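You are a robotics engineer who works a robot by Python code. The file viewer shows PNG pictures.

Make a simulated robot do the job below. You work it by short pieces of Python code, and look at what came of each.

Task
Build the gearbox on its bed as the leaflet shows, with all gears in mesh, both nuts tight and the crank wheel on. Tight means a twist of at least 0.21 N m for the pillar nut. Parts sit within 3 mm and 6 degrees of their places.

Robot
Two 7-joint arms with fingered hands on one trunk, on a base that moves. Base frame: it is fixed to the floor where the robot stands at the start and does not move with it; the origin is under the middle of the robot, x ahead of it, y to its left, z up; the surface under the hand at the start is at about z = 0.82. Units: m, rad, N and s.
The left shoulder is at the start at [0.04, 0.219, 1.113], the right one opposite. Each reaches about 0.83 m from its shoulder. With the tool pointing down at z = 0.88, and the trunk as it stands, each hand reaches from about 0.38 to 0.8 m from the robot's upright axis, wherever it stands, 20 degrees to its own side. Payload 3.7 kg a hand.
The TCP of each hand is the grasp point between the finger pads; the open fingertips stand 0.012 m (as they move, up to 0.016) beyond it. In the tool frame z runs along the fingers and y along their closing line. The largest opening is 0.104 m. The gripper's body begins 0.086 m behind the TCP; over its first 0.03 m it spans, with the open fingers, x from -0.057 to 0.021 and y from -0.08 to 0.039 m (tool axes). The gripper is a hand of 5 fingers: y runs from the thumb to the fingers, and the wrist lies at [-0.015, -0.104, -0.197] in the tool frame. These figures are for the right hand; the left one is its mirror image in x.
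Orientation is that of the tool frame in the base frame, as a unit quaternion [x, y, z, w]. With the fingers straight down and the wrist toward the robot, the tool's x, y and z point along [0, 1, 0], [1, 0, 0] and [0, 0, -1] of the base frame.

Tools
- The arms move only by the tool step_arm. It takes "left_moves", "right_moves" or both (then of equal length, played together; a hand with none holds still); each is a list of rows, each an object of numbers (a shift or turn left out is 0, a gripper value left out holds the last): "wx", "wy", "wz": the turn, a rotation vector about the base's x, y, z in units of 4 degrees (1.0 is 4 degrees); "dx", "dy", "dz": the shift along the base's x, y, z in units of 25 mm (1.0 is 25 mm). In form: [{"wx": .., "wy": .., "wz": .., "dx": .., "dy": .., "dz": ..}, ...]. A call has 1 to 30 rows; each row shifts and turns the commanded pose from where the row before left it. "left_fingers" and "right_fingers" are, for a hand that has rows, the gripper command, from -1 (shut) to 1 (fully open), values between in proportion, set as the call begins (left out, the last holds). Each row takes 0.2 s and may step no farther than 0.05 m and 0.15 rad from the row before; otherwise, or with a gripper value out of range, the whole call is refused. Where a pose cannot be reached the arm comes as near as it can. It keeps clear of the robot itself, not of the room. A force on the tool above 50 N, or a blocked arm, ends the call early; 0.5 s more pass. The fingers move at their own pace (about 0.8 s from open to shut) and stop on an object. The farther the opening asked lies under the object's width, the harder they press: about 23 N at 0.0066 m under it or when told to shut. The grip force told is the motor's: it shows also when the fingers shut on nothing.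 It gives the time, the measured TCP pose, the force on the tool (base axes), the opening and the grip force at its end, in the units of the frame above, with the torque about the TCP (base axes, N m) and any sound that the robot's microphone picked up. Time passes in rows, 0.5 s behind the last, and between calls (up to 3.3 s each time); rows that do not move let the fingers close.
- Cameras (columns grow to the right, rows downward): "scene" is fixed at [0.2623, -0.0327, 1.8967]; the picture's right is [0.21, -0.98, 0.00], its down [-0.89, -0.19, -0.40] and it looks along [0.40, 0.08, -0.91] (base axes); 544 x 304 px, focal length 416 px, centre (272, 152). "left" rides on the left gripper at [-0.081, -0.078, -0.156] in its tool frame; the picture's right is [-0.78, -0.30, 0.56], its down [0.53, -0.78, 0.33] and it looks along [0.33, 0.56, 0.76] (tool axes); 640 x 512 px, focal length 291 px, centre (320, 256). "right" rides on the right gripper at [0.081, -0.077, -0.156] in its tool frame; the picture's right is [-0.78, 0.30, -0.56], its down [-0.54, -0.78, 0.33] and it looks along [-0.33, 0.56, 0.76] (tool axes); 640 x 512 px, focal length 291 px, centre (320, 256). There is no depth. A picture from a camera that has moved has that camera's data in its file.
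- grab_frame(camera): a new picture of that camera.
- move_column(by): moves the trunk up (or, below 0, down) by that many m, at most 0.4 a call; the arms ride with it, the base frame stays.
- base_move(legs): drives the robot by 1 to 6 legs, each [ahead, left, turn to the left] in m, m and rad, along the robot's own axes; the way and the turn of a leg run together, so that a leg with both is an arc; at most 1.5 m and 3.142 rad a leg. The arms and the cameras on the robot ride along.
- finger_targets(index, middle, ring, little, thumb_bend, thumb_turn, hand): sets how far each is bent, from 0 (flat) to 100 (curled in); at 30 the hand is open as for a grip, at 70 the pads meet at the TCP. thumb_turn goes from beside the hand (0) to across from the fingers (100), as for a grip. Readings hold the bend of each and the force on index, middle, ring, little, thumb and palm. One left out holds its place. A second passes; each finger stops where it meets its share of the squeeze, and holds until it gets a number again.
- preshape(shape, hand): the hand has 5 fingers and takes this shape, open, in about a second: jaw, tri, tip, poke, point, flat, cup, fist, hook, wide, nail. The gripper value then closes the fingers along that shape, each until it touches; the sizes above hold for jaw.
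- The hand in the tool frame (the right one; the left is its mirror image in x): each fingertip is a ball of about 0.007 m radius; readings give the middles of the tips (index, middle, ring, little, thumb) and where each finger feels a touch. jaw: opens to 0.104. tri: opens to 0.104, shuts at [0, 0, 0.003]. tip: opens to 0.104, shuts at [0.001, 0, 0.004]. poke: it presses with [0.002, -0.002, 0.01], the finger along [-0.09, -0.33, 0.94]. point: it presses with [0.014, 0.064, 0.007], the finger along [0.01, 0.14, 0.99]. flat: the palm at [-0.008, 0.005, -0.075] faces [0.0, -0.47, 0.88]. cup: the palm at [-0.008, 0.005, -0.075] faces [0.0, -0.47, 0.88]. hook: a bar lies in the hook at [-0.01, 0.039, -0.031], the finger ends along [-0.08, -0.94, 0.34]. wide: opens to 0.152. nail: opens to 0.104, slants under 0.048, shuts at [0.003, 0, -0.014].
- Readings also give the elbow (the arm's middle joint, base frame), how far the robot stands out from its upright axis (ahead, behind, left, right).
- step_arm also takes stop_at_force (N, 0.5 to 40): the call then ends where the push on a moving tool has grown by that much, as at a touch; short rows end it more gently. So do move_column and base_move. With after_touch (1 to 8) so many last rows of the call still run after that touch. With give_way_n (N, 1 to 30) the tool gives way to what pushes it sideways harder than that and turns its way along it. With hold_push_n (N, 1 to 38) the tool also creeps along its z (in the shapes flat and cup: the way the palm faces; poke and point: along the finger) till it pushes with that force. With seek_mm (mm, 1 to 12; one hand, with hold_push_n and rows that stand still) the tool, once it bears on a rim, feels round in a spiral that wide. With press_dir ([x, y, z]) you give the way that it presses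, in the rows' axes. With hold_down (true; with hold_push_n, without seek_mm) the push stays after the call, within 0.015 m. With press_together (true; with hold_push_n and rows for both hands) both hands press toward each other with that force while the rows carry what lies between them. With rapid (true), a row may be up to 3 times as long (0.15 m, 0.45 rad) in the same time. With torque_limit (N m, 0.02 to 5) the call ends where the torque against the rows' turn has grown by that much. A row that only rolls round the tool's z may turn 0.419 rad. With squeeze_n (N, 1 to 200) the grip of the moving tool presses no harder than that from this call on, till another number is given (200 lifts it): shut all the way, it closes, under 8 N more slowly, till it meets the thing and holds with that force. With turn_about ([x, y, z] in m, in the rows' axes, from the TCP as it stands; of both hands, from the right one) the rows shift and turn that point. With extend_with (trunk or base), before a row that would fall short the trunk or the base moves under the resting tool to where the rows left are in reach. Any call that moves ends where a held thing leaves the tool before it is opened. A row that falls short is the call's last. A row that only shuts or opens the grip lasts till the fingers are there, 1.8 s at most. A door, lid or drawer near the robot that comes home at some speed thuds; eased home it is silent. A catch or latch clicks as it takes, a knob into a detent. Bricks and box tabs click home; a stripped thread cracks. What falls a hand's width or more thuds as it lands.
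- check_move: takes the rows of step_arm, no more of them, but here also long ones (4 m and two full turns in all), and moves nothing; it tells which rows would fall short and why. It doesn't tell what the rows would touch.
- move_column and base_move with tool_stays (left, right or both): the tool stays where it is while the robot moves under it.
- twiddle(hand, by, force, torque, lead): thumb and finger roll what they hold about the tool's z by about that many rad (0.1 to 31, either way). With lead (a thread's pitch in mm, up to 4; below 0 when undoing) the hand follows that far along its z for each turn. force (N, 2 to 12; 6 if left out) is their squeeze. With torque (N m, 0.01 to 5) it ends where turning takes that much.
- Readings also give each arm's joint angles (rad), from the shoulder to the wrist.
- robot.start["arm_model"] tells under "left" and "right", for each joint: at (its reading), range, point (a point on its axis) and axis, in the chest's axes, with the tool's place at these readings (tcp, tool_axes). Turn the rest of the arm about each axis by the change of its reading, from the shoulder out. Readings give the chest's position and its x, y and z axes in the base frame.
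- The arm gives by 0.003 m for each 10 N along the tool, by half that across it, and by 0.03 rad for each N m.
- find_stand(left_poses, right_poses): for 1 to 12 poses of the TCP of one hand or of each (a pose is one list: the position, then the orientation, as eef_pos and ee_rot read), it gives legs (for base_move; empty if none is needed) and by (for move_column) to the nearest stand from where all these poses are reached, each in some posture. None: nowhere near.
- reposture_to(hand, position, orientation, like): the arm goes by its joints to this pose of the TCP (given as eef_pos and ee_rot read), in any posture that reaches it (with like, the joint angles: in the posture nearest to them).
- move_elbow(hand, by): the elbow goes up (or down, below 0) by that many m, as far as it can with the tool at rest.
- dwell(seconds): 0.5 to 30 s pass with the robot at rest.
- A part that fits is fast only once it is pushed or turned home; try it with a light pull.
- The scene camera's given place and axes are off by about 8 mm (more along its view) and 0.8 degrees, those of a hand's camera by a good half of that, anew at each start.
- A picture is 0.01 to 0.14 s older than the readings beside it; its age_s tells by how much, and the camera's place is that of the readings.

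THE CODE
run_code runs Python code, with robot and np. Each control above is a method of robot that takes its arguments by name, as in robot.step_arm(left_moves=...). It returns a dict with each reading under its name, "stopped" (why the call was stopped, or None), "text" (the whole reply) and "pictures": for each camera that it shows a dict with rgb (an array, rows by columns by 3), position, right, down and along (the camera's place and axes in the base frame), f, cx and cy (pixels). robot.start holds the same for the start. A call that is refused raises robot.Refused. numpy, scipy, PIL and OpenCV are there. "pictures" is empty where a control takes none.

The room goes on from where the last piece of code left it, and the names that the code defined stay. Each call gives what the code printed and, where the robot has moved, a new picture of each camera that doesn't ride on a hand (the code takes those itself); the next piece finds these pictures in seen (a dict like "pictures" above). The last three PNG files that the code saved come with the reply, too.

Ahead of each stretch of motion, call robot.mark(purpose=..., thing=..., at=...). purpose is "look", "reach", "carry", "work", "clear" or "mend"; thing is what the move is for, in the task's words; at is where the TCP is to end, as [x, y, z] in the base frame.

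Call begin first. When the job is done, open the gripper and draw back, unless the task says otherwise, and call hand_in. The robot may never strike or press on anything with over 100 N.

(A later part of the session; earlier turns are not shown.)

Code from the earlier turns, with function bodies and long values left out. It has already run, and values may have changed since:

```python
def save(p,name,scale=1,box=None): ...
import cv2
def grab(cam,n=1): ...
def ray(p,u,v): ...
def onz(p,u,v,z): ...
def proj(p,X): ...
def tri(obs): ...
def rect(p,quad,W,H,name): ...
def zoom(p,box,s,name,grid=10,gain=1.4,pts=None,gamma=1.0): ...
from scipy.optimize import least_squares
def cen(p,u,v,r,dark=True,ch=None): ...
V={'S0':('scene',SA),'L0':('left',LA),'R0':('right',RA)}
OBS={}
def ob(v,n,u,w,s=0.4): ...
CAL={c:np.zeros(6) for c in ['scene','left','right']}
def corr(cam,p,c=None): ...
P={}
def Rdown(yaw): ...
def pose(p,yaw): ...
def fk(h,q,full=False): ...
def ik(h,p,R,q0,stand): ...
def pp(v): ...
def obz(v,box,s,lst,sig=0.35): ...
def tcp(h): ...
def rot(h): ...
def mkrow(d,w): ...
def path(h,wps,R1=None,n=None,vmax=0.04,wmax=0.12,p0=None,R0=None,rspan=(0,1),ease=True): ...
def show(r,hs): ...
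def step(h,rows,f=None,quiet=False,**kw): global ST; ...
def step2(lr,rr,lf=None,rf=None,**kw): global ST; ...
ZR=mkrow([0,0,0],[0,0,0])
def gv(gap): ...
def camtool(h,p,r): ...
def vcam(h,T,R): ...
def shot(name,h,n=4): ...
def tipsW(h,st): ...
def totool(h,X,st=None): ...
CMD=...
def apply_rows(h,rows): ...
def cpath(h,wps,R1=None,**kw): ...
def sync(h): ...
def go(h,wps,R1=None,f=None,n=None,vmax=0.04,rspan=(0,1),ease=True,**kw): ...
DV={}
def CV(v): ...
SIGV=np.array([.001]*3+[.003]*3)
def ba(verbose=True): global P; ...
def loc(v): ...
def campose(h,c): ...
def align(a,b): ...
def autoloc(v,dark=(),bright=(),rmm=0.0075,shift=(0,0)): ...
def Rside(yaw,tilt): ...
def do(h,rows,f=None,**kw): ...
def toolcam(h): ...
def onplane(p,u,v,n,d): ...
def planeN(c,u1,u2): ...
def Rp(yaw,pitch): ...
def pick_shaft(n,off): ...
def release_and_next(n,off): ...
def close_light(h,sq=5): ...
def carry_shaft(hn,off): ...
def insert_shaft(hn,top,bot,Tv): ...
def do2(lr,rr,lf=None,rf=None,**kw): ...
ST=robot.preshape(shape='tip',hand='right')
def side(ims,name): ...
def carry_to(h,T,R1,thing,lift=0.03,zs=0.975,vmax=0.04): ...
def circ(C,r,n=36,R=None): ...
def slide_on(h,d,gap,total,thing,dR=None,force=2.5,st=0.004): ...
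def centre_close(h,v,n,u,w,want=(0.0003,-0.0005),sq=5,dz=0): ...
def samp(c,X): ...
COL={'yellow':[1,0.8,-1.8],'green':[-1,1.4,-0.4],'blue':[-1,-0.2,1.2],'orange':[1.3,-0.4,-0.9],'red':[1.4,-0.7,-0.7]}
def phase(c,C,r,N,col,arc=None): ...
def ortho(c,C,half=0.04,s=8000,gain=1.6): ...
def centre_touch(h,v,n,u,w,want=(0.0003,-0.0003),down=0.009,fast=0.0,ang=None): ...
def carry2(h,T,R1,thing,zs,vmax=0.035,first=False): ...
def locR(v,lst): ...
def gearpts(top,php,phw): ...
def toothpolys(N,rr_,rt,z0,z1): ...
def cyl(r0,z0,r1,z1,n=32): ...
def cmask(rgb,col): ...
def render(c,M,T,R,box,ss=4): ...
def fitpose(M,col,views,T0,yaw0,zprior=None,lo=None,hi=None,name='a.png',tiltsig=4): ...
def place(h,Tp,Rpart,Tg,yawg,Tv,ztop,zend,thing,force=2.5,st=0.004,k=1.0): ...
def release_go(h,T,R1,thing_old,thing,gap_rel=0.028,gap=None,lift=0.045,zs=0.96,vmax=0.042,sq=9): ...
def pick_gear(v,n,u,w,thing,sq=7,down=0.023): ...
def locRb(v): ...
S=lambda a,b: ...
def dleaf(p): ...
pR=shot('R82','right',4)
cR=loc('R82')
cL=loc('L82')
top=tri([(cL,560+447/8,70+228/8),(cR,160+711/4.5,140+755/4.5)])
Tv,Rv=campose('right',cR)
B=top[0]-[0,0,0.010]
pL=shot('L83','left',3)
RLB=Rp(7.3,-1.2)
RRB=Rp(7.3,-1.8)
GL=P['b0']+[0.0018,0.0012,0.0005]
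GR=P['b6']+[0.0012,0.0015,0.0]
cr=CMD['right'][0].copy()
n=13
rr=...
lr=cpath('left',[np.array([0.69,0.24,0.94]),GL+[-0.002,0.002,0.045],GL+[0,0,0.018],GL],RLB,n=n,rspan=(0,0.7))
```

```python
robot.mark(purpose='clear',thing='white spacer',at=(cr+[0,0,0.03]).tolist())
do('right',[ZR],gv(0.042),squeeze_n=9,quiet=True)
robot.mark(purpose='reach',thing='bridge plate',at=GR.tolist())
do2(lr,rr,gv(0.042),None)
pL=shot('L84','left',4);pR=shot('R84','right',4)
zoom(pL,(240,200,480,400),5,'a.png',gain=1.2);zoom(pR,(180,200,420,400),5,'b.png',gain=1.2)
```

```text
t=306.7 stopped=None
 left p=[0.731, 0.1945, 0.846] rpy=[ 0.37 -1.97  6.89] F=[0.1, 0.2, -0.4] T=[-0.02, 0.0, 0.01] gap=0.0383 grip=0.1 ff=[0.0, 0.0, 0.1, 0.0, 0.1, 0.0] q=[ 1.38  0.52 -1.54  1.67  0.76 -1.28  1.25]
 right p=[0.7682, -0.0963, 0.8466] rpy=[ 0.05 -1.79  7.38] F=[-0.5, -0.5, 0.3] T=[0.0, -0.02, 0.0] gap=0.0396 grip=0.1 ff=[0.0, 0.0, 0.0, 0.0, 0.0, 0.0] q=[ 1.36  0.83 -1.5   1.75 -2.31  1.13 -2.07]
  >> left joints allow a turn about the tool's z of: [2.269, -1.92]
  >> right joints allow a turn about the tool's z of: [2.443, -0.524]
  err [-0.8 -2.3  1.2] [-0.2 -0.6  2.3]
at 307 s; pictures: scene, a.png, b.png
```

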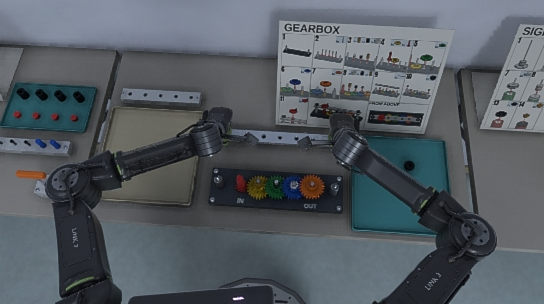

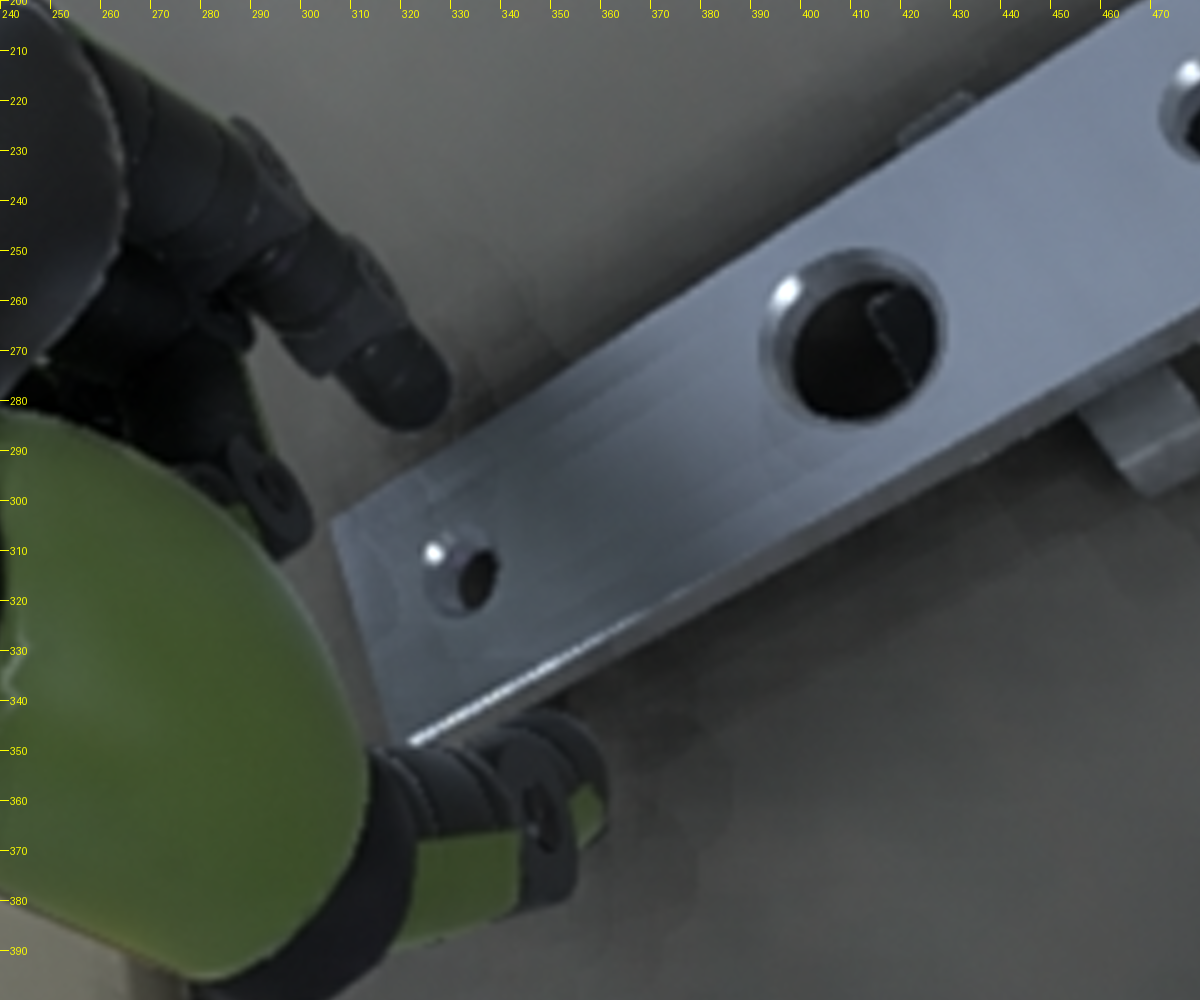

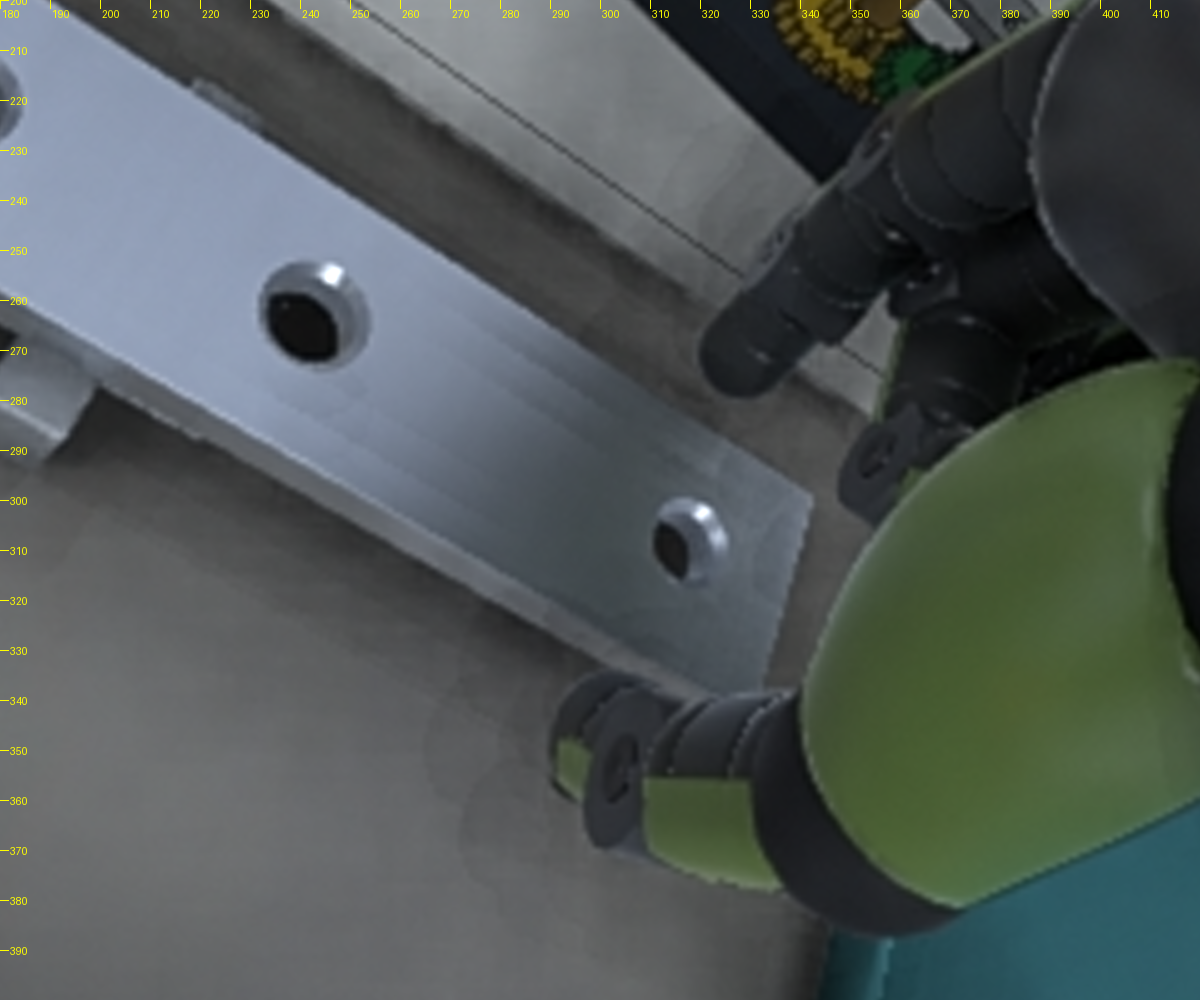

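```python
obz('L84',(240,200),5,[('b0',460,568),('b1',853,338)],0.4);obz('R84',(180,200),5,[('b6',690,541),('b5',315,315)],0.4)
cL=loc('L84');cR=loc('R84')
LM=['b0','b1','b2','b3','b4','b5','b6','bs1','bs2','bs3','bs4','p1','p2','s2','s3','s4','s5','bc1','bc2','bc3','bc4']
zoom(pL,(300,100,640,512),2.5,'a.png',grid=20,gain=1.2,pts=[proj(cL,P[n]) for n in LM]);zoom(pR,(0,100,360,512),2.5,'b.png',grid=20,gain=1.2,pts=[proj(cR,P[n]) for n in LM])
for h,c in (('left',cL),('right',cR)):
    Tv,Rv=campose(h,c);print(h,Tv.round(4),Rv.inv().apply(P['b0' if h=='left' else 'b6']-Tv).round(4),(Rv*Rdown(0).inv()).as_euler('xyz',degrees=True).round(1))
print([P[k].round(4) for k in ['bc1','bc2','bc3','bc4']])
```

```text
L84 loc [-1.  -0.4  0.2 -0.2 -1.5 -2. ] res {'b0': 0.4, 'b1': 0.5}
R84 loc [ 1.1 -0.6 -0.5  0.3  1.8  0.5] res {'b6': 0.3, 'b5': 0.3}
left [0.7303 0.1956 0.8473] [-0.     -0.0004  0.003 ] [ 0.3 -1.8  7. ]
right [ 0.7686 -0.0964  0.8474] [-0.0006 -0.0016  0.0031] [ 0.  -1.9  7.3]
[array([0.7446, 0.2143, 0.843 ]), array([0.7111, 0.21  , 0.842 ]), array([ 0.786 , -0.1118,  0.843 ]), array([ 0.7517, -0.1151,  0.8441])]
at 307 s; pictures: a.png, b.png
```

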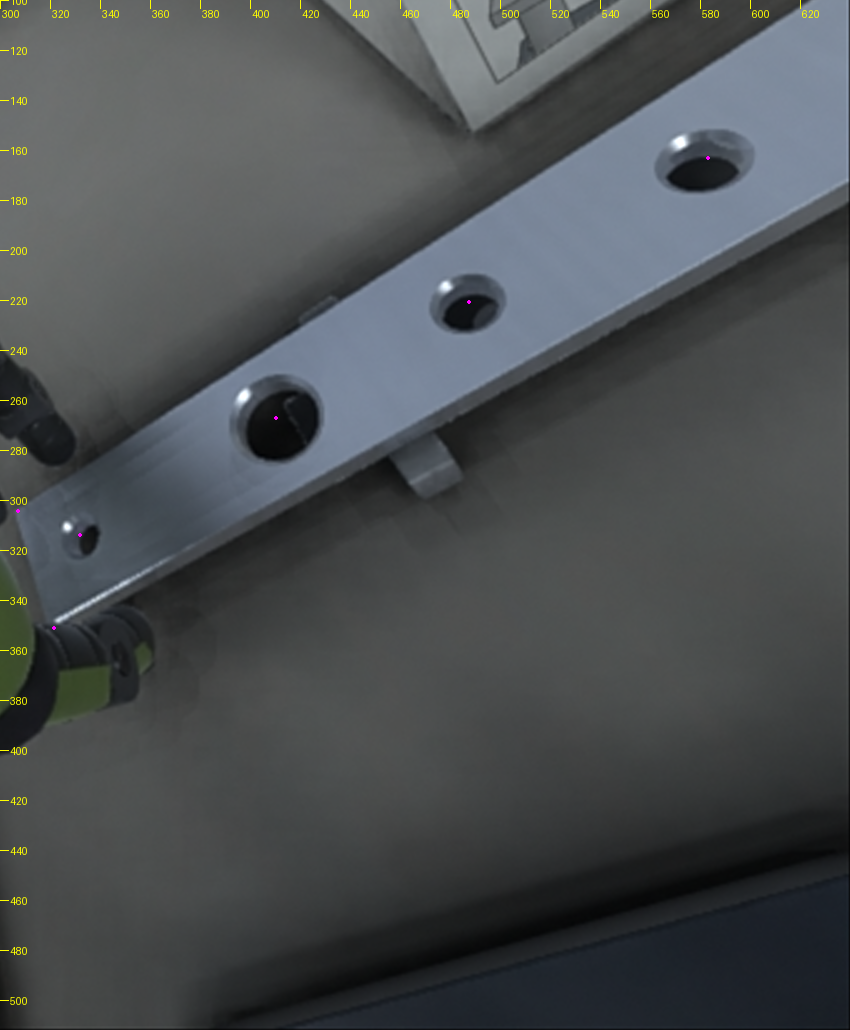

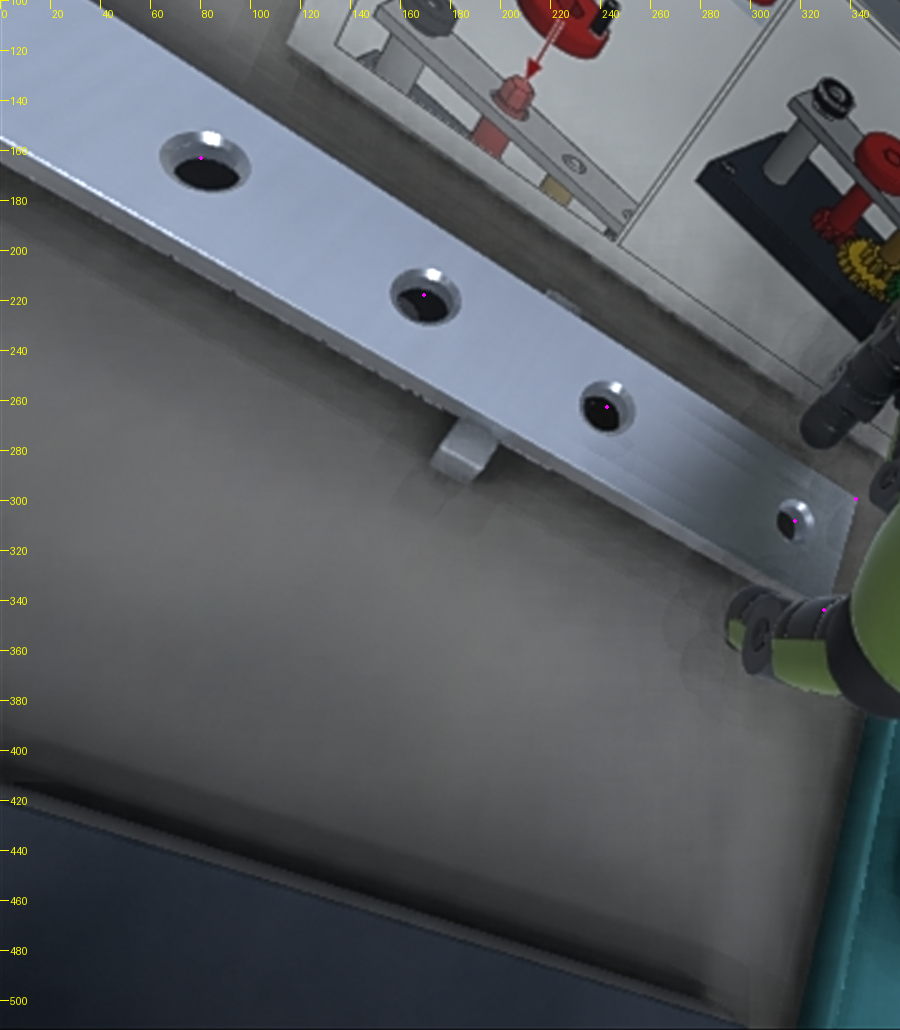

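```python
obz('L84',(300,100),2.5,[('b2',467.5,303),('b3',705,160.5)],0.5);obz('R84',(0,100),2.5,[('b4',426,296),('b3',205.5,161.5)],0.5)
cL=loc('L84');cR=loc('R84')
for h,c in (('left',cL),('right',cR)):
    Tv,Rv=campose(h,c);print(h,Tv.round(4),Rv.inv().apply(P['b0' if h=='left' else 'b6']-Tv).round(4),(Rv*Rdown(0).inv()).as_euler('xyz',degrees=True).round(1),(CMD[h][0]-Tv).round(4))
ub=P['b6']-P['b0'];ub[2]=0;ub/=np.linalg.norm(ub);nb=np.array([-ub[1],ub[0],0]);print(nb)
def edge(z,w=-0.017,s0=-0.017,s1=0.31): return np.array([P['b0']+ub*s+nb*w+[0,0,z] for s in np.arange(s0,s1,0.004)])
pts=np.r_[edge(0),edge(-0.008),edge(0,0.017)]
zoom(pL,(330,230,460,350),8,'a.png',gain=1.6,pts=proj(cL,pts[pts[:,1]>0.05]));zoom(pR,(190,220,320,345),8,'b.png',gain=1.3,pts=proj(cR,pts[pts[:,1]<0.05]))
```

```text
L84 loc [-1.2 -0.5 -0.5  0.  -1.  -2.3] res {'b0': 0.4, 'b1': 0.5, 'b2': 0.2, 'b3': 0.1}
R84 loc [ 1.3 -0.6 -1.5  0.7  0.9  0.9] res {'b6': 0.2, 'b5': 0.2, 'b4': 0.1, 'b3': 0.2}
left [0.7301 0.1953 0.8479] [ 0.0002 -0.0001  0.0036] [ 0.3 -1.8  7. ] [ 0.0017  0.0014 -0.0031]
right [ 0.7681 -0.0962  0.8482] [-0.001  -0.0012  0.0039] [ 0.1 -1.9  7.3] [ 0.0003  0.0004 -0.0039]
[0.99204619 0.12587437 0.        ]
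at 307 s; pictures: a.png, b.png
```

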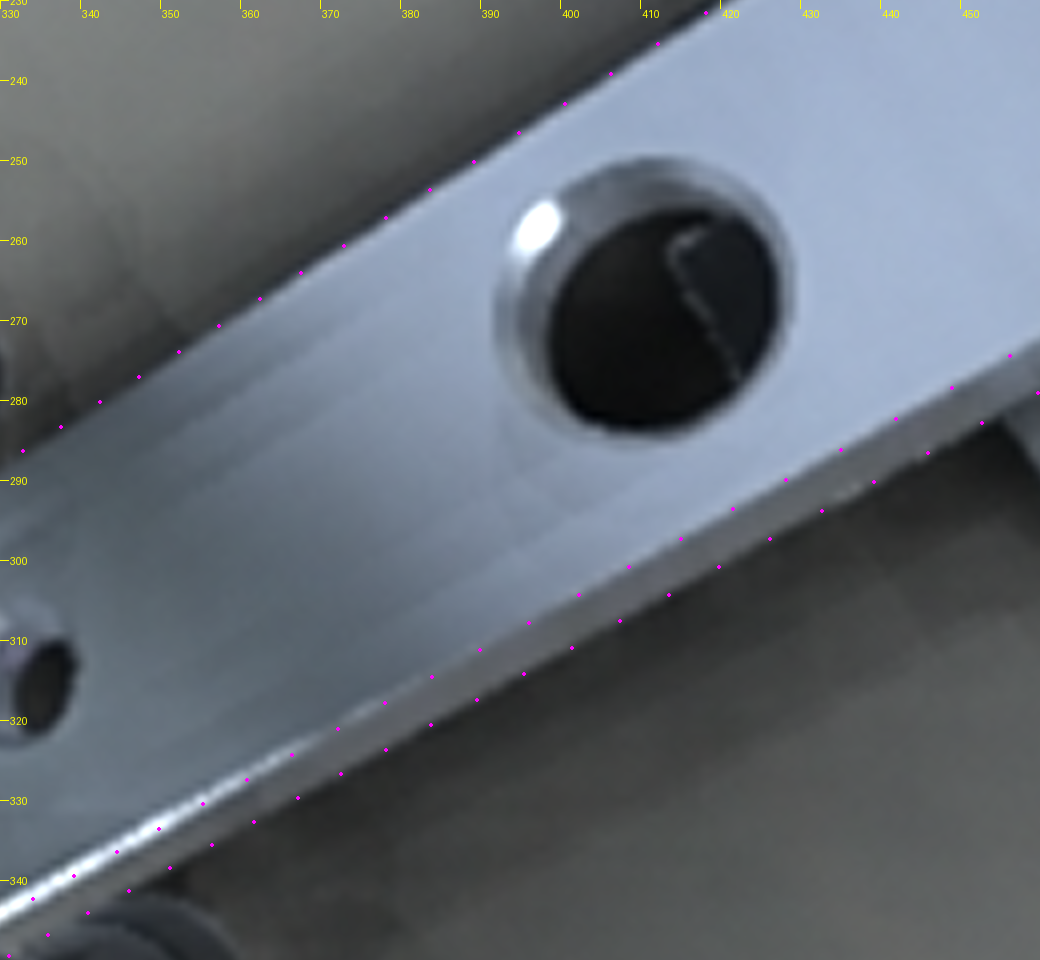

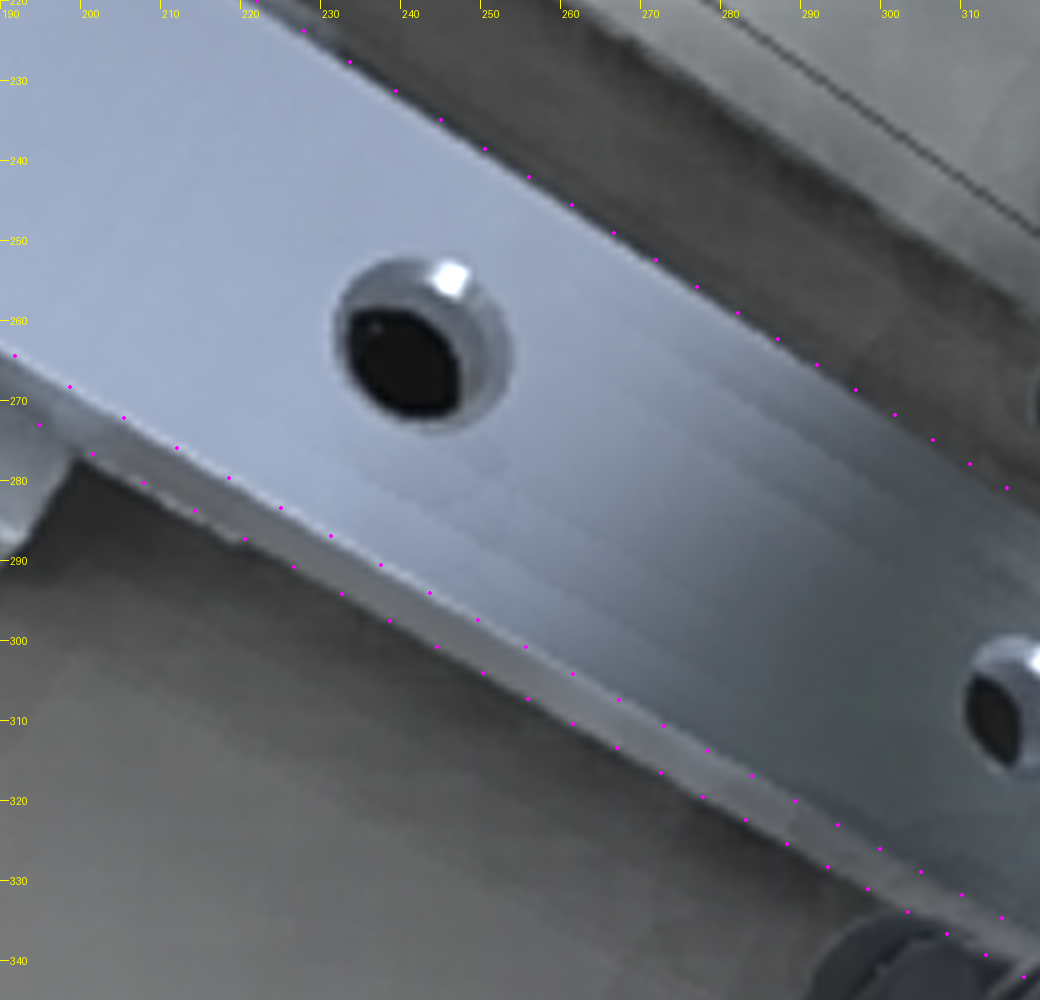

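```python
do2([mkrow([0,0,-0.0036],[0,0,0])],[mkrow([-0.0005,0,-0.0038],[0,0,0])])
pL=shot('L85','left',4);pR=shot('R85','right',4)
def track(v0,v1,names,r=12):
    # carry landmarks from one picture to the next by template matching
    a=V[v0][1]['rgb'].mean(2).astype(np.float32);b=V[v1][1]['rgb'].mean(2).astype(np.float32)
    c0=CV(v0);c1=corr(V[v1][0],V[v1][1],CAL[V[v1][0]]+DV.get(v0,0))
    for n in names:
        u0=np.array(OBS[(v0,n)][:2]);u1=u0+proj(c1,P[n])-proj(c0,P[n]);k=4
        A=cv2.resize(cv2.getRectSubPix(a,(2*r+1,2*r+1),tuple(u0)),None,fx=k,fy=k,interpolation=cv2.INTER_CUBIC)
        B=cv2.resize(cv2.getRectSubPix(b,(2*r+13,2*r+13),tuple(u1)),None,fx=k,fy=k,interpolation=cv2.INTER_CUBIC)
        m=cv2.matchTemplate(B,A,cv2.TM_CCOEFF_NORMED);_,q,_,l=cv2.minMaxLoc(m)
        ob(v1,n,*(u1+np.array(l)/k-6),0.4)
        if q<0.85: print(n,'weak',q)
    return loc(v1)
cL=track('L84','L85',['b0','b1','b2','b3']);cR=track('R84','R85',['b6','b5','b4','b3'])
for h,c in (('left',cL),('right',cR)):
    Tv,Rv=campose(h,c);print(h,Tv.round(4),Rv.inv().apply(P['b0' if h=='left' else 'b6']-Tv).round(4),(CMD[h][0]-Tv).round(4))
```

```text
t=307.3 stopped=None
 left p=[0.7306, 0.195, 0.8419] rpy=[ 0.38 -1.81  7.05] F=[0.8, 0.0, -0.1] T=[-0.02, -0.01, 0.0] gap=0.0383 grip=0.0 ff=[0.0, 0.0, 0.0, 0.1, 0.1, 0.1] q=[ 1.38  0.52 -1.54  1.67  0.75 -1.27  1.25]
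 right p=[0.7667, -0.0974, 0.8435] rpy=[-0.04 -1.87  7.38] F=[-0.3, -0.2, -0.6] T=[0.01, -0.01, -0.01] gap=0.0396 grip=0.1 ff=[0.1, 0.0, 0.1, 0.0, 0.0, 0.0] q=[ 1.35  0.83 -1.51  1.75 -2.32  1.12 -2.06]
  >> left joints allow a turn about the tool's z of: [2.269, -1.92]
  >> right joints allow a turn about the tool's z of: [2.443, -0.524]
  err [-1.2 -1.8  0.7] [-1.2 -1.7  3. ]
L85 loc [-2.   0.8 -1.7 -1.7 -0.9 -1.9] res {'b0': 0.5, 'b1': 0.5, 'b2': 0.1, 'b3': 0.1}
R85 loc [ 1.6 -0.3 -1.2 -0.1  1.6  1.2] res {'b6': 0.3, 'b5': 0.1, 'b4': 0.1, 'b3': 0.2}
left [0.7296 0.1959 0.8447] [-0.0004  0.0003  0.0004] [ 0.0022  0.0008 -0.0035]
right [ 0.7671 -0.0964  0.8441] [-0.0008 -0.     -0.0002] [ 0.0008  0.0007 -0.0036]
at 307 s; pictures: scene
```

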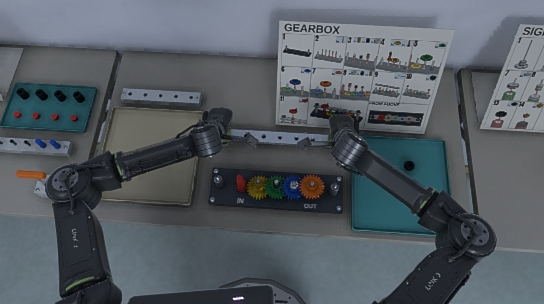

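```python
do2([ZR],[ZR],-1,-1,squeeze_n=9)
print(ST['left_fingertips'],ST['right_fingertips'])
pL=shot('L86','left',3);pR=shot('R86','right',3)
side([zoom(pL,(290,250,390,380),6,None,gain=1.6),zoom(pR,(270,250,370,380),6,None,gain=1.4)],'a.png')
```

```text
t=308.6 stopped=None
 left p=[0.7308, 0.1949, 0.8416] rpy=[ 0.45 -1.9   7.05] F=[0.1, 0.7, 0.9] T=[0.03, 0.02, -0.02] gap=0.0269 grip=9.2 ff=[8.8, 0.0, 0.0, 0.0, 8.6, 0.0] q=[ 1.38  0.52 -1.54  1.67  0.75 -1.27  1.25]
 right p=[0.7675, -0.0973, 0.8422] rpy=[ 0.05 -1.79  7.38] F=[1.1, -1.3, 0.4] T=[-0.04, 0.0, 0.0] gap=0.0288 grip=8.9 ff=[8.9, 0.1, 0.0, 0.0, 8.8, 0.1] q=[ 1.35  0.83 -1.51  1.75 -2.32  1.12 -2.06]
  >> left_mean force: [0.19, -0.44, 0.05]
  >> left_touch: [[0.0001, 0.0169, 0.0039], -, -, -, [0.0006, -0.0167, 0.0036]]
  >> right_mean force: [0.02, -0.23, 0.33]
  >> right_touch: [[-0.0001, 0.0155, 0.0041], -, -, -, [-0.0008, -0.0179, 0.0026]]
  >> left joints allow a turn about the tool's z of: [2.269, -1.92]
  >> right joints allow a turn about the tool's z of: [2.443, -0.524]
  err [-1.  -1.9  0.4] [-0.4 -1.6  1.7]
[[-0.0007, 0.0214, 0.0034], [0.0081, -0.004, -0.0526], [0.0253, -0.0073, -0.0612], [0.0363, -0.0068, -0.0662], [-0.0001, -0.0233, 0.0031]] [[0.0002, 0.0191, 0.0034], [-0.0086, -0.0043, -0.0528], [-0.0251, -0.007, -0.0606], [-0.0357, -0.0077, -0.0657], [-0.0001, -0.0228, 0.003]]
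at 309 s; pictures: scene, a.png
```

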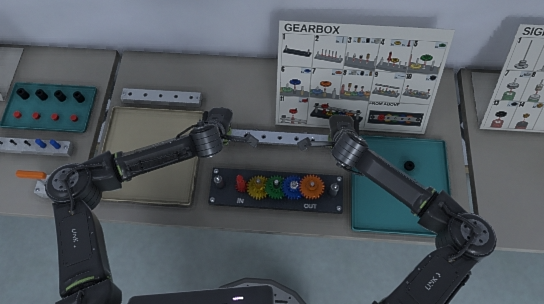

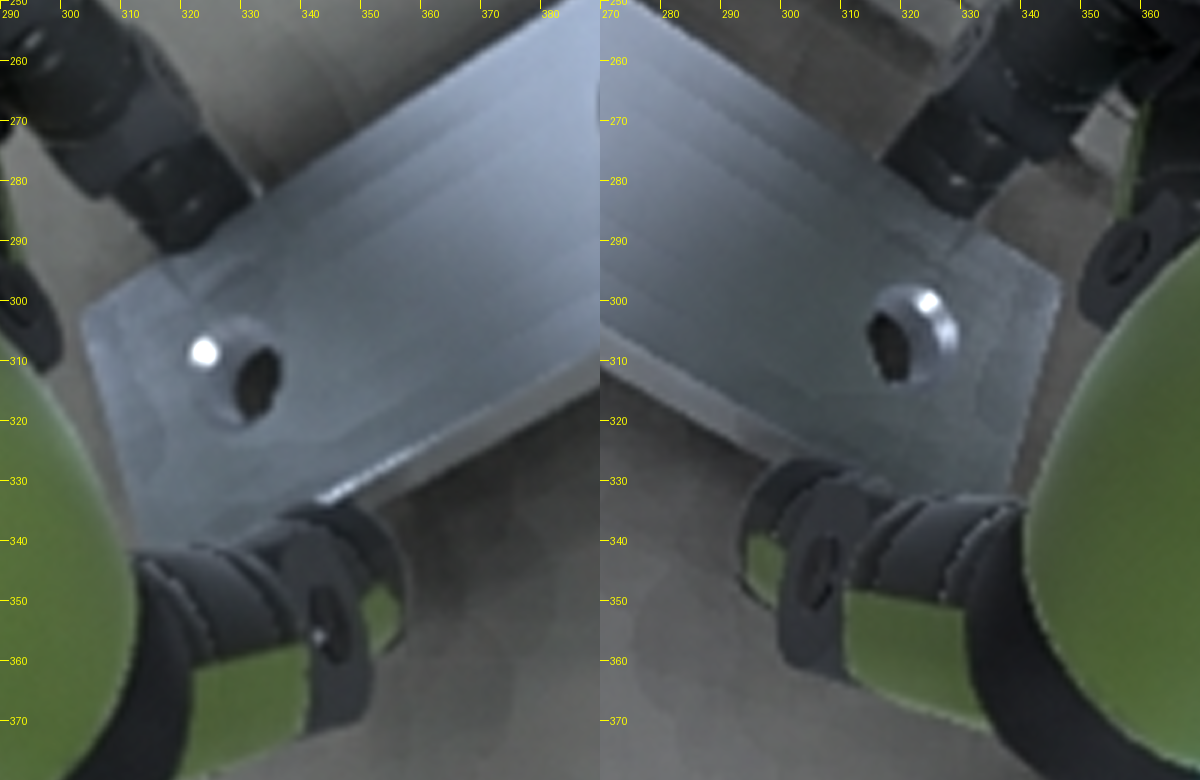

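```python
cl=CMD['left'][0].copy();cr=CMD['right'][0].copy()
D=((P['p1']-P['b0'])+(P['p2']-P['b6']))/2;D[2]=0.088;print(D)
pre=[mkrow([0,0,z],[0,0,0]) for z in (0.0015,0.003,0.005,0.008)];z0=0.0175
wps=[np.array([-0.003,0,0.05]),np.array([-0.03,-0.004,0.088]),np.array([-0.08,-0.010,0.104]),D+[0.015,0.002,0.012],D]
rows=pre+path('left',[cl+w for w in wps],None,p0=cl+[0,0,z0],R0=CMD['left'][1],vmax=0.02)
print(len(rows))
robot.mark(purpose='carry',thing='bridge plate',at=(cr+D).tolist())
do2(rows,rows)
pL=shot('L87','left',4);pR=shot('R87','right',4)
cL=CV('L87');cR=CV('R87')
LM=['bs1','bs2','bs3','bs4','p1','p2','s2','s3','s4','s5']
zoom(pL,(240,130,640,512),3,'a.png',grid=20,gain=1.3,pts=[proj(cL,P[n]) for n in LM]);zoom(pR,(0,130,400,512),3,'b.png',grid=20,gain=1.3,pts=[proj(cR,P[n]) for n in LM])
```

```text
[-0.1486265  -0.01887263  0.088     ]
19
t=312.9 stopped=None
 left p=[0.5809, 0.1764, 0.9306] rpy=[ 0.37 -1.97  7.05] F=[0.9, -0.9, -1.1] T=[0.03, -0.01, -0.01] gap=0.027 grip=9.4 ff=[8.9, 0.1, 0.0, 0.0, 8.7, 0.0] q=[ 1.52  0.65 -1.46  2.28  0.91 -1.68  1.55]
 right p=[0.6197, -0.1161, 0.9289] rpy=[ 0.05 -1.79  7.38] F=[0.4, 1.8, -1.7] T=[0.03, -0.02, 0.02] gap=0.0287 grip=9.1 ff=[8.7, 0.0, 0.0, 0.0, 8.7, 0.0] q=[ 1.52  1.1  -1.45  2.37 -2.18  1.44 -1.85]
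  >> left_touch: [[-0.0007, 0.016, 0.0041], -, -, -, [0.0001, -0.0184, 0.0032]]
  >> right_touch: [[-0.0005, 0.016, 0.0039], -, -, -, [-0.0007, -0.0177, 0.0031]]
  >> left joints allow a turn about the tool's z of: [4.363, -1.571]
  >> right joints allow a turn about the tool's z of: [5.236, -0.698]
  err [-2.3 -1.5  1.4] [ 0.5 -1.5  0.4]
at 313 s; pictures: scene, a.png, b.png
```

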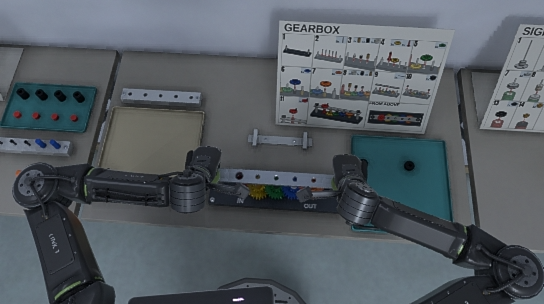

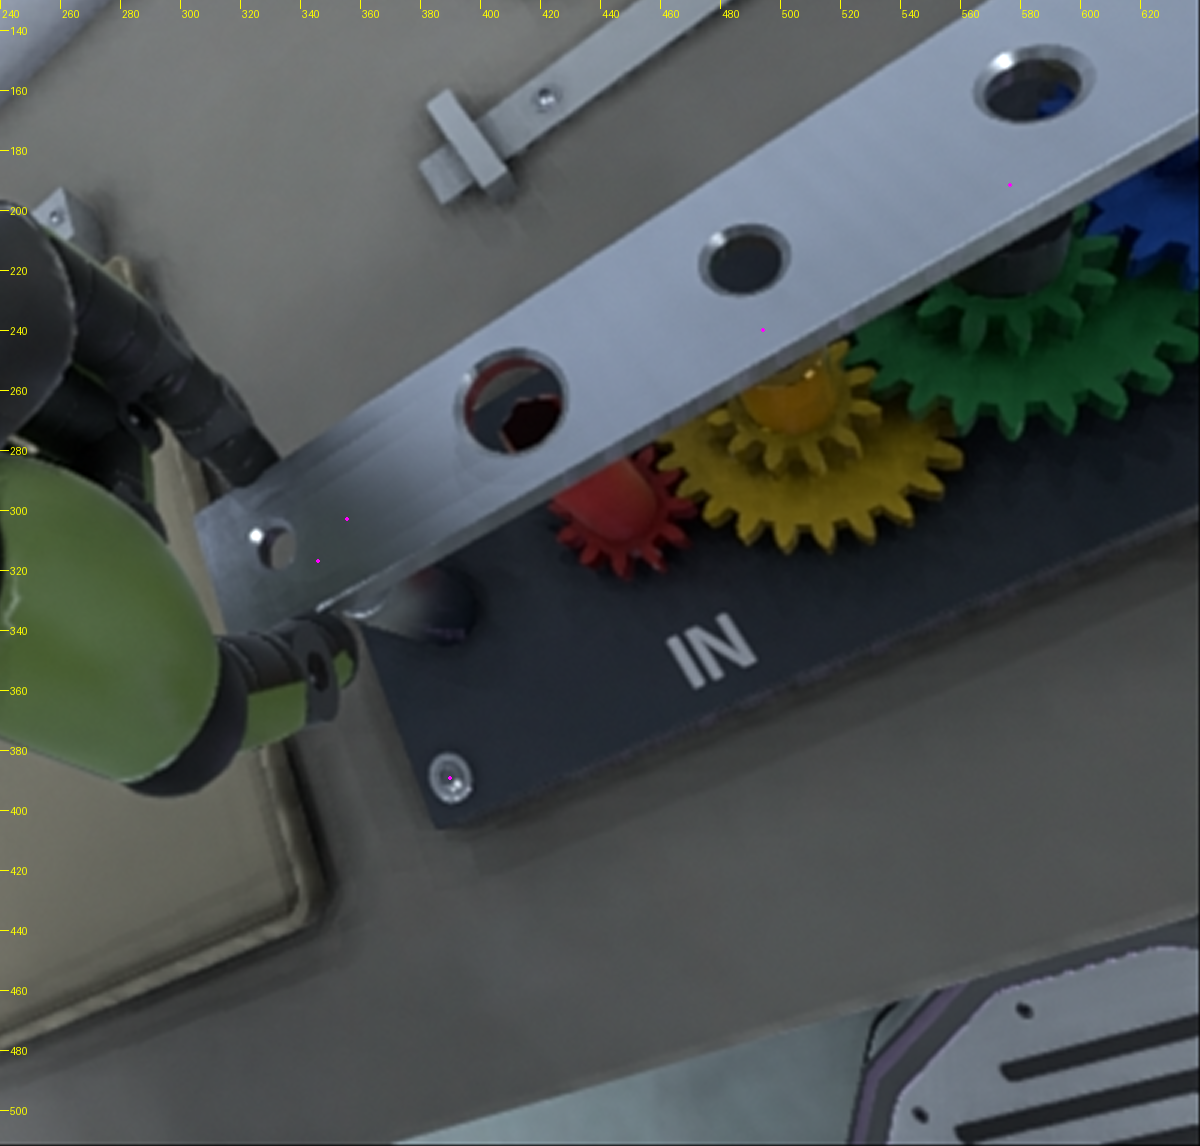

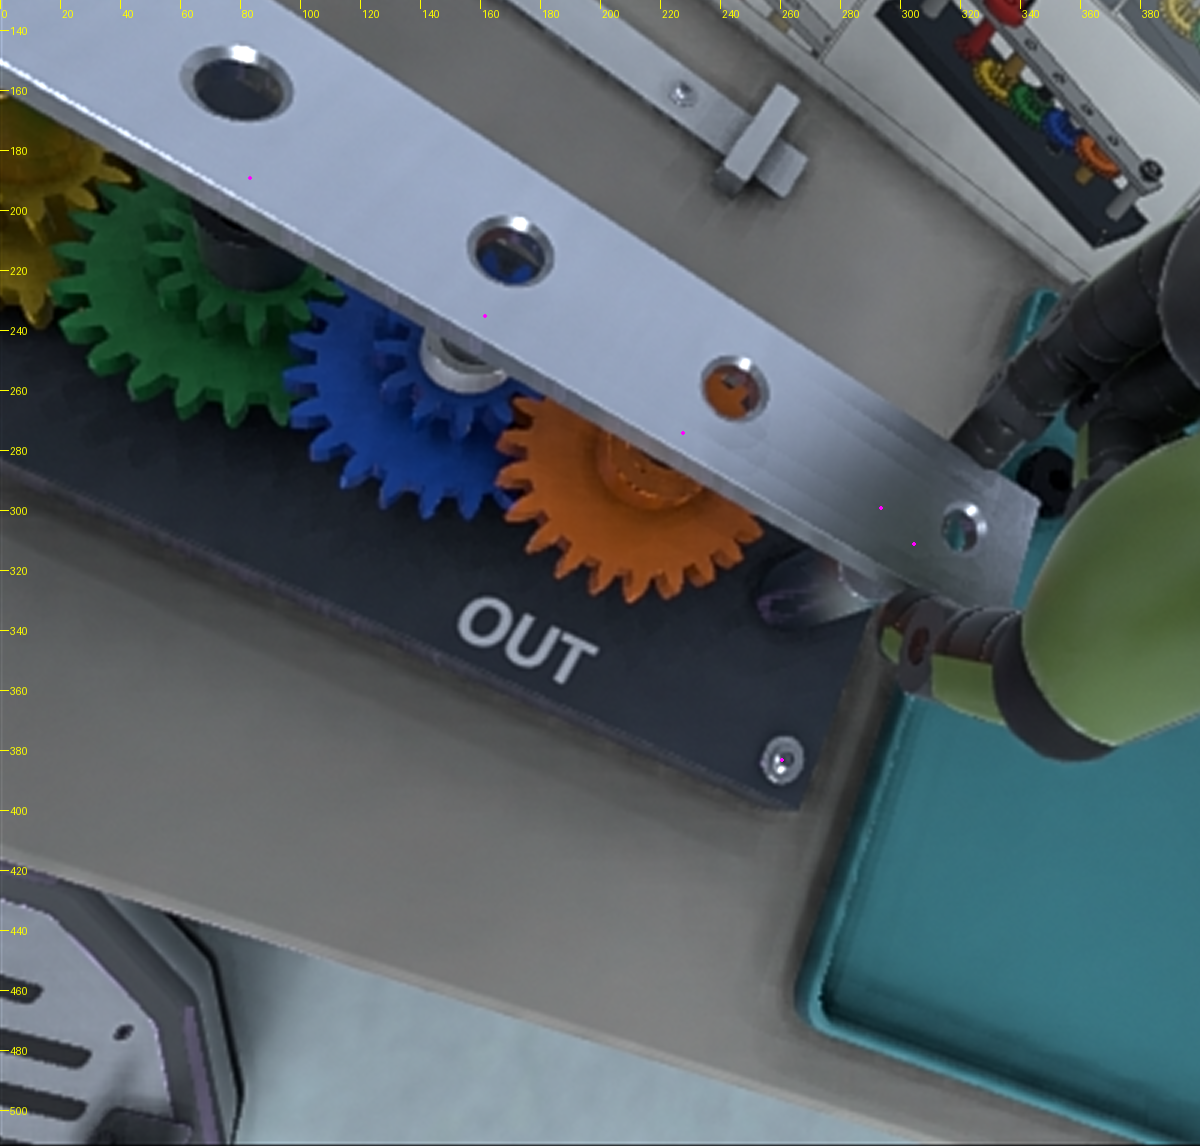

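```python
def pmatch(vr,vn,name,C,half=0.012,srch=0.004,s=8000,col=None):
    def o(c,h):
        n=int(2*h*s);a=(np.arange(n)-n/2)/s;Y,X=np.meshgrid(-a,-a)
        im,_=samp(c,np.c_[X.ravel()+C[0],Y.ravel()+C[1],np.full(n*n,C[2])]);im=im.reshape(n,n,3)
        return (im.mean(2) if col is None else im@np.array(COL[col],float)).astype(np.float32)
    A=o(CV(vr),half);B=o(CV(vn),half+srch);m=cv2.matchTemplate(B,A,cv2.TM_CCOEFF_NORMED);_,q,_,l=cv2.minMaxLoc(m)
    off=(np.array(l)-srch*s)/s;d=np.array([-off[1],-off[0],0]);P[name]=np.array(C,float)
    ob(vn,name,*proj(CV(vn),P[name]+d),0.5);print(name,'q',round(q,2),(d*1000).round(1));return A,B
cL=autoloc('L87',bright=['bs2'],rmm=0.005);cR=autoloc('R87',bright=['bs4'],rmm=0.005)
IN=onz(cL,240+712/3,130+652/3,0.8412);OUT=onz(cR,527/3,130+640/3,0.8412)
def front(s,z,a=187,r=0.028): return np.r_[P[s][:2]+r*np.array([np.cos(np.radians(a)),np.sin(np.radians(a))]),z]
pmatch('R77','L87','IN',IN,0.013);pmatch('R77','L87','yF',front('s2',0.8512),0.01,col='yellow');pmatch('R77','L87','gF',front('s3',0.8612),0.01,col='green')
pmatch('L69','R87','OUT',OUT,0.014);pmatch('R82','R87','gF',front('s3',0.8612),0.01,col='green');pmatch('R82','R87','bF',front('s4',0.8712),0.01,col='blue')
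cL=loc('L87');cR=loc('R87')
for h,c in (('left',cL),('right',cR)):
    Tv,Rv=campose(h,c);print(h,Tv.round(4),(CMD[h][0]-Tv).round(4))
side([zoom(pL,(315,295,345,325),12,None,gain=1.6,grid=5),zoom(pL,(385,240,435,290),8,None,gain=1.4,grid=5),zoom(pR,(305,290,335,320),12,None,gain=1.4,grid=5)],'a.png')
```

```text
L87 loc [ 0.  -0.2  0.1  0.5  0.  -0.1] res {'bs2': 0.0}
R87 loc [-0.1  0.  -0.  -0.  -0.2  0.1] res {'bs4': 0.0}
IN q 0.99 [-0.  -0.1  0. ]
yF q 0.99 [ 0.2 -0.5  0. ]
gF q 0.98 [ 0.1 -0.8  0. ]
OUT q 0.99 [-0.2 -0.4  0. ]
gF q 0.95 [-0.4 -2.1  0. ]
bF q 0.93 [-0.1 -1.2  0. ]
L87 loc [ 0.3  0.1  1.   0.2 -0.2 -0. ] res {'bs2': 0.1, 'IN': 0.3, 'yF': 0.2, 'gF': 0.2}
R87 loc [ 0.5 -0.9 -2.4  0.4 -0.2  1.5] res {'bs4': 0.1, 'OUT': 0.7, 'gF': 0.7, 'bF': 0.2}
left [0.5807 0.1769 0.9312] [ 0.0025  0.001  -0.002 ]
right [ 0.6185 -0.1155  0.9321] [ 0.0008  0.0009 -0.0037]
at 313 s; pictures: a.png
```

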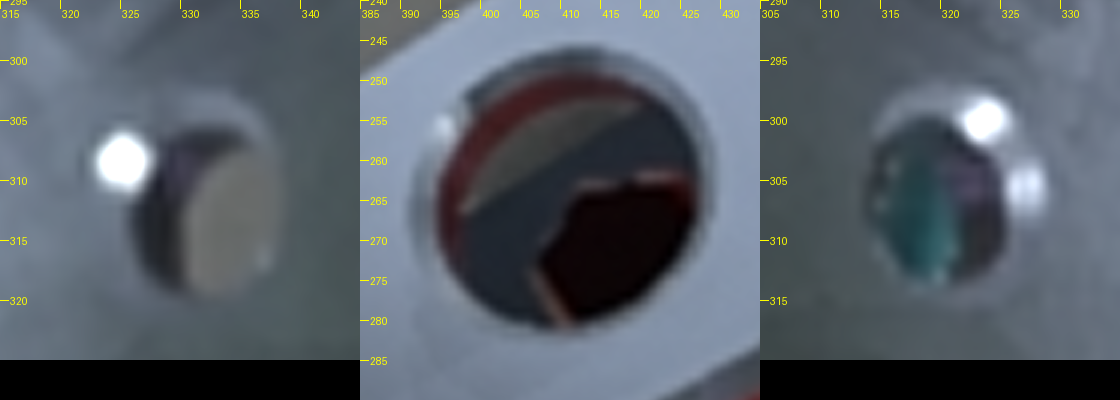

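```python
SB={n:(P[n]-P['b0'])@ub for n in ['b0','b1','b2','b3','b4','b5','b6']};print({k:round(v,4) for k,v in SB.items()})
def fitbridge(cL,cR,oL,oR):
    def holes(x): 
        a=x[:3];b=x[3:6];u=(b-a)/np.linalg.norm(b-a);m=(a+b)/2
        return {n:m+u*(s-SB['b6']/2) for n,s in SB.items()}
    def f(x):
        H=holes(x);r=[proj(cL,H[n])-u for n,u in oL.items()]+[proj(cR,H[n])-u for n,u in oR.items()]
        return np.r_[np.concatenate(r),(np.linalg.norm(x[3:6]-x[:3])-SB['b6'])*1e4]
    s=least_squares(f,np.r_[P['p1']+[0,0,0.02],P['p2']+[0,0,0.02]],x_scale=0.001);H=holes(s.x)
    print('res',s.fun.round(1))
    for n,m in zip(SB,['p1','s1','s2','s3','s4','s5','p2']): print(n,H[n].round(4),((H[n]-P[m])*1000).round(1))
    return H
oL={'b0':(330.7,311.7),'b1':(240+511/3,130+402/3),'b2':(240+744/3,130+259/3),'b3':(240+1035/3,130+83/3)}
oR={'b6':(321.2,305.7),'b5':(735/3,130+388/3),'b4':(511/3,130+250/3),'b3':(237/3,130+83/3)}
H=fitbridge(cL,cR,oL,oR)
```

```text
{'b0': np.float64(0.0), 'b1': np.float64(0.0567), 'b2': np.float64(0.102), 'b3': np.float64(0.1474), 'b4': np.float64(0.1928), 'b5': np.float64(0.2382), 'b6': np.float64(0.2952)}
res [-0.7  1.4 -2.   1.  -1.4  0.6 -0.7 -0.7  1.4  1.1  0.5  0.5  0.4  0.9  1.2  1.4  0. ]
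b0 [0.5803 0.1767 0.9309] [-1.3  0.3 19.4]
b1 [0.5873 0.1204 0.9316] [-1.1  0.  30.9]
b2 [0.5929 0.0754 0.9322] [-1.1  0.2 31.4]
b3 [0.5985 0.0304 0.9327] [-1.5  0.2 32. ]
b4 [ 0.6041 -0.0146  0.9333] [-1.5  0.2 32.4]
b5 [ 0.6097 -0.0596  0.9338] [-1.4  0.1 33. ]
b6 [ 0.6167 -0.1162  0.9345] [-1.6 -0.3 23. ]
at 313 s; pictures: none, as the robot has not moved
```

```python
def fitall(vL,vR,oL,oR,z0=0.931):
    def holes(x): 
        a=x[:3];b=x[3:6];u=(b-a)/np.linalg.norm(b-a);m=(a+b)/2
        return {n:m+u*(s-SB['b6']/2) for n,s in SB.items()}
    def cams(x): return [corr(V[v][0],V[v][1],CAL[V[v][0]]+x[6+6*i:12+6*i]) for i,v in enumerate((vL,vR))]
    def f(x):
        H=holes(x);r=[]
        for c,v,o in zip(cams(x),(vL,vR),(oL,oR)):
            r+=[(proj(c,H[n])-u)/0.4 for n,u in o.items()]
            r+=[(proj(c,P[k[1]])-OBS[k][:2])/OBS[k][2] for k in OBS if k[0]==v and k[1] in P]
        return np.r_[np.concatenate(r),(np.linalg.norm(x[3:6]-x[:3])-SB['b6'])*1e4,x[6:12]/SIGV,x[12:18]/SIGV]
    s=least_squares(f,np.r_[P['p1'][:2],z0,P['p2'][:2],z0,np.zeros(12)],x_scale=0.001,loss='soft_l1',f_scale=2);H=holes(s.x)
    print('res',s.fun.round(1));print((s.x[6:]*1000).round(1))
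    sd=np.sqrt(np.diag(np.linalg.inv(s.jac.T@s.jac)));print('sd',(sd[:6]*1000).round(1))
    for n,m in zip(SB,['p1','s1','s2','s3','s4','s5','p2']): print(n,H[n].round(4),((H[n]-P[m])*1000).round(1))
    for h,c,n in zip(('left','right'),cams(s.x),('b0','b6')):
        Tv,Rv=campose(h,c);print(h,Tv.round(4),Rv.inv().apply(H[n]-Tv).round(4))
    return H
H=fitall('L87','R87',oL,oR)
```

```text
res [-0.4  0.8 -1.9  0.1 -0.1  0.3 -0.1 -0.3  0.8 -1.4  1.  -0.7  0.8  0.5 -0.1  0.8  1.   0.7 -0.4 -0.6 -0.3  0.4  1.1  1.   0.5  0.1  0.8 -0.2 -2.6 -2.1 -1.5
 -0.6  0.  -1.2  0.9  0.8  0.5  1.2 -1.4  0.7 -0.4 -1.4  0.1 -0.4  1. ]
[-1.2  0.9  0.8  1.6  3.5 -4.3  0.7 -0.4 -1.4  0.3 -1.3  3. ]
sd [0.4 0.2 0.7 0.4 0.2 0.8]
b0 [0.5803 0.1767 0.9316] [-1.3  0.2 20.1]
b1 [0.5874 0.1204 0.9318] [-0.9  0.  31. ]
b2 [0.5931 0.0754 0.932 ] [-0.8  0.2 31.2]
b3 [0.5988 0.0305 0.9322] [-1.1  0.2 31.5]
b4 [ 0.6046 -0.0146  0.9323] [-1.1  0.3 31.5]
b5 [ 0.6103 -0.0596  0.9325] [-0.8  0.1 31.8]
b6 [ 0.6174 -0.1161  0.9327] [-0.9 -0.3 21.2]
left [0.5803 0.1776 0.9315] [-0.0009 -0.0001 -0.0001]
right [ 0.6186 -0.116   0.9312] [ 0.     -0.0012 -0.0016]
at 313 s; pictures: none, as the robot has not moved
```

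```python
cl=CMD['left'][0].copy();cr=CMD['right'][0].copy()
dn=[mkrow([0,0,-0.0025],[0,0,0])]*11
lr=[mkrow([0.0011,0,-0.003],[0,0,0]),mkrow([0,0,-0.0025],[0,0,0])]+dn
rr=[mkrow([0.0008,0,-0.0035],[0,0,0]),mkrow([0,0,-0.003],[0,0,0])]+dn
robot.mark(purpose='work',thing='bridge plate',at=(cr+[0.0008,0,-0.034]).tolist())
r=step2(lr,rr,None,None,stop_at_force=3.0)
def after2(r,lr,rr):
    for h,rows in (('left',lr),('right',rr)):
        if r['stopped']:
            p=CMD[h][0].copy();best=None
            for w in rows:
                d=0.025*np.array([w['dx'],w['dy'],w['dz']])
                for s_ in np.linspace(0,1,21):
                    e=np.linalg.norm(p+s_*d-tcp(h))
                    if best is None or e<best[0]: best=(e,p+s_*d)
                p=p+d
            CMD[h][0]=best[1]
        else: apply_rows(h,rows)
after2(r,lr,rr);print(cl[2]-CMD['left'][0][2],cr[2]-CMD['right'][0][2])
pL=shot('L88','left',4);pR=shot('R88','right',4)
zoom(pL,(280,120,640,400),3.3,'a.png',grid=20,gain=1.3);zoom(pR,(10,120,370,400),3.3,'b.png',grid=20,gain=1.3)
```

```text
t=316.3 stopped=stopped in row 13 (right hand): the force on the tool changed by as much as was asked; the commanded pose now lies on the row's line, as far along as the tool got
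 left p=[0.5828, 0.1761, 0.9002] rpy=[ 0.45 -1.9   7.05] F=[0.7, 0.2, -1.6] T=[0.0, 0.01, -0.01] gap=0.0269 grip=8.4 ff=[8.9, 0.1, 0.0, 0.0, 9.0, 0.0] q=[ 1.45  0.66 -1.51  2.28  0.81 -1.64  1.56]
 right p=[0.6197, -0.1148, 0.898] rpy=[ 0.05 -1.79  7.38] F=[-0.1, -0.3, 0.0] T=[0.04, 0.03, 0.01] gap=0.0286 grip=9.1 ff=[8.9, 0.0, 0.0, 0.0, 8.9, 0.0] q=[ 1.44  1.1  -1.49  2.37 -2.3   1.39 -1.82]
  >> left_touch: [[-0.0006, 0.0164, 0.0042], -, -, -, [0.0004, -0.0182, 0.0034]]
  >> right_touch: [[0.0, 0.0168, 0.0039], -, -, -, [0.0004, -0.0183, 0.0033]]
  >> left joints allow a turn about the tool's z of: [4.363, -1.396]
  >> right joints allow a turn about the tool's z of: [5.236, -0.698]
  >> stopped in row 13 (right hand): the force on the tool changed by as much as was asked; the commanded pose now lies on the row's line, as far along as the tool got
0.02899999999999947 0.030499999999999416
at 316 s; pictures: scene, a.png, b.png
```

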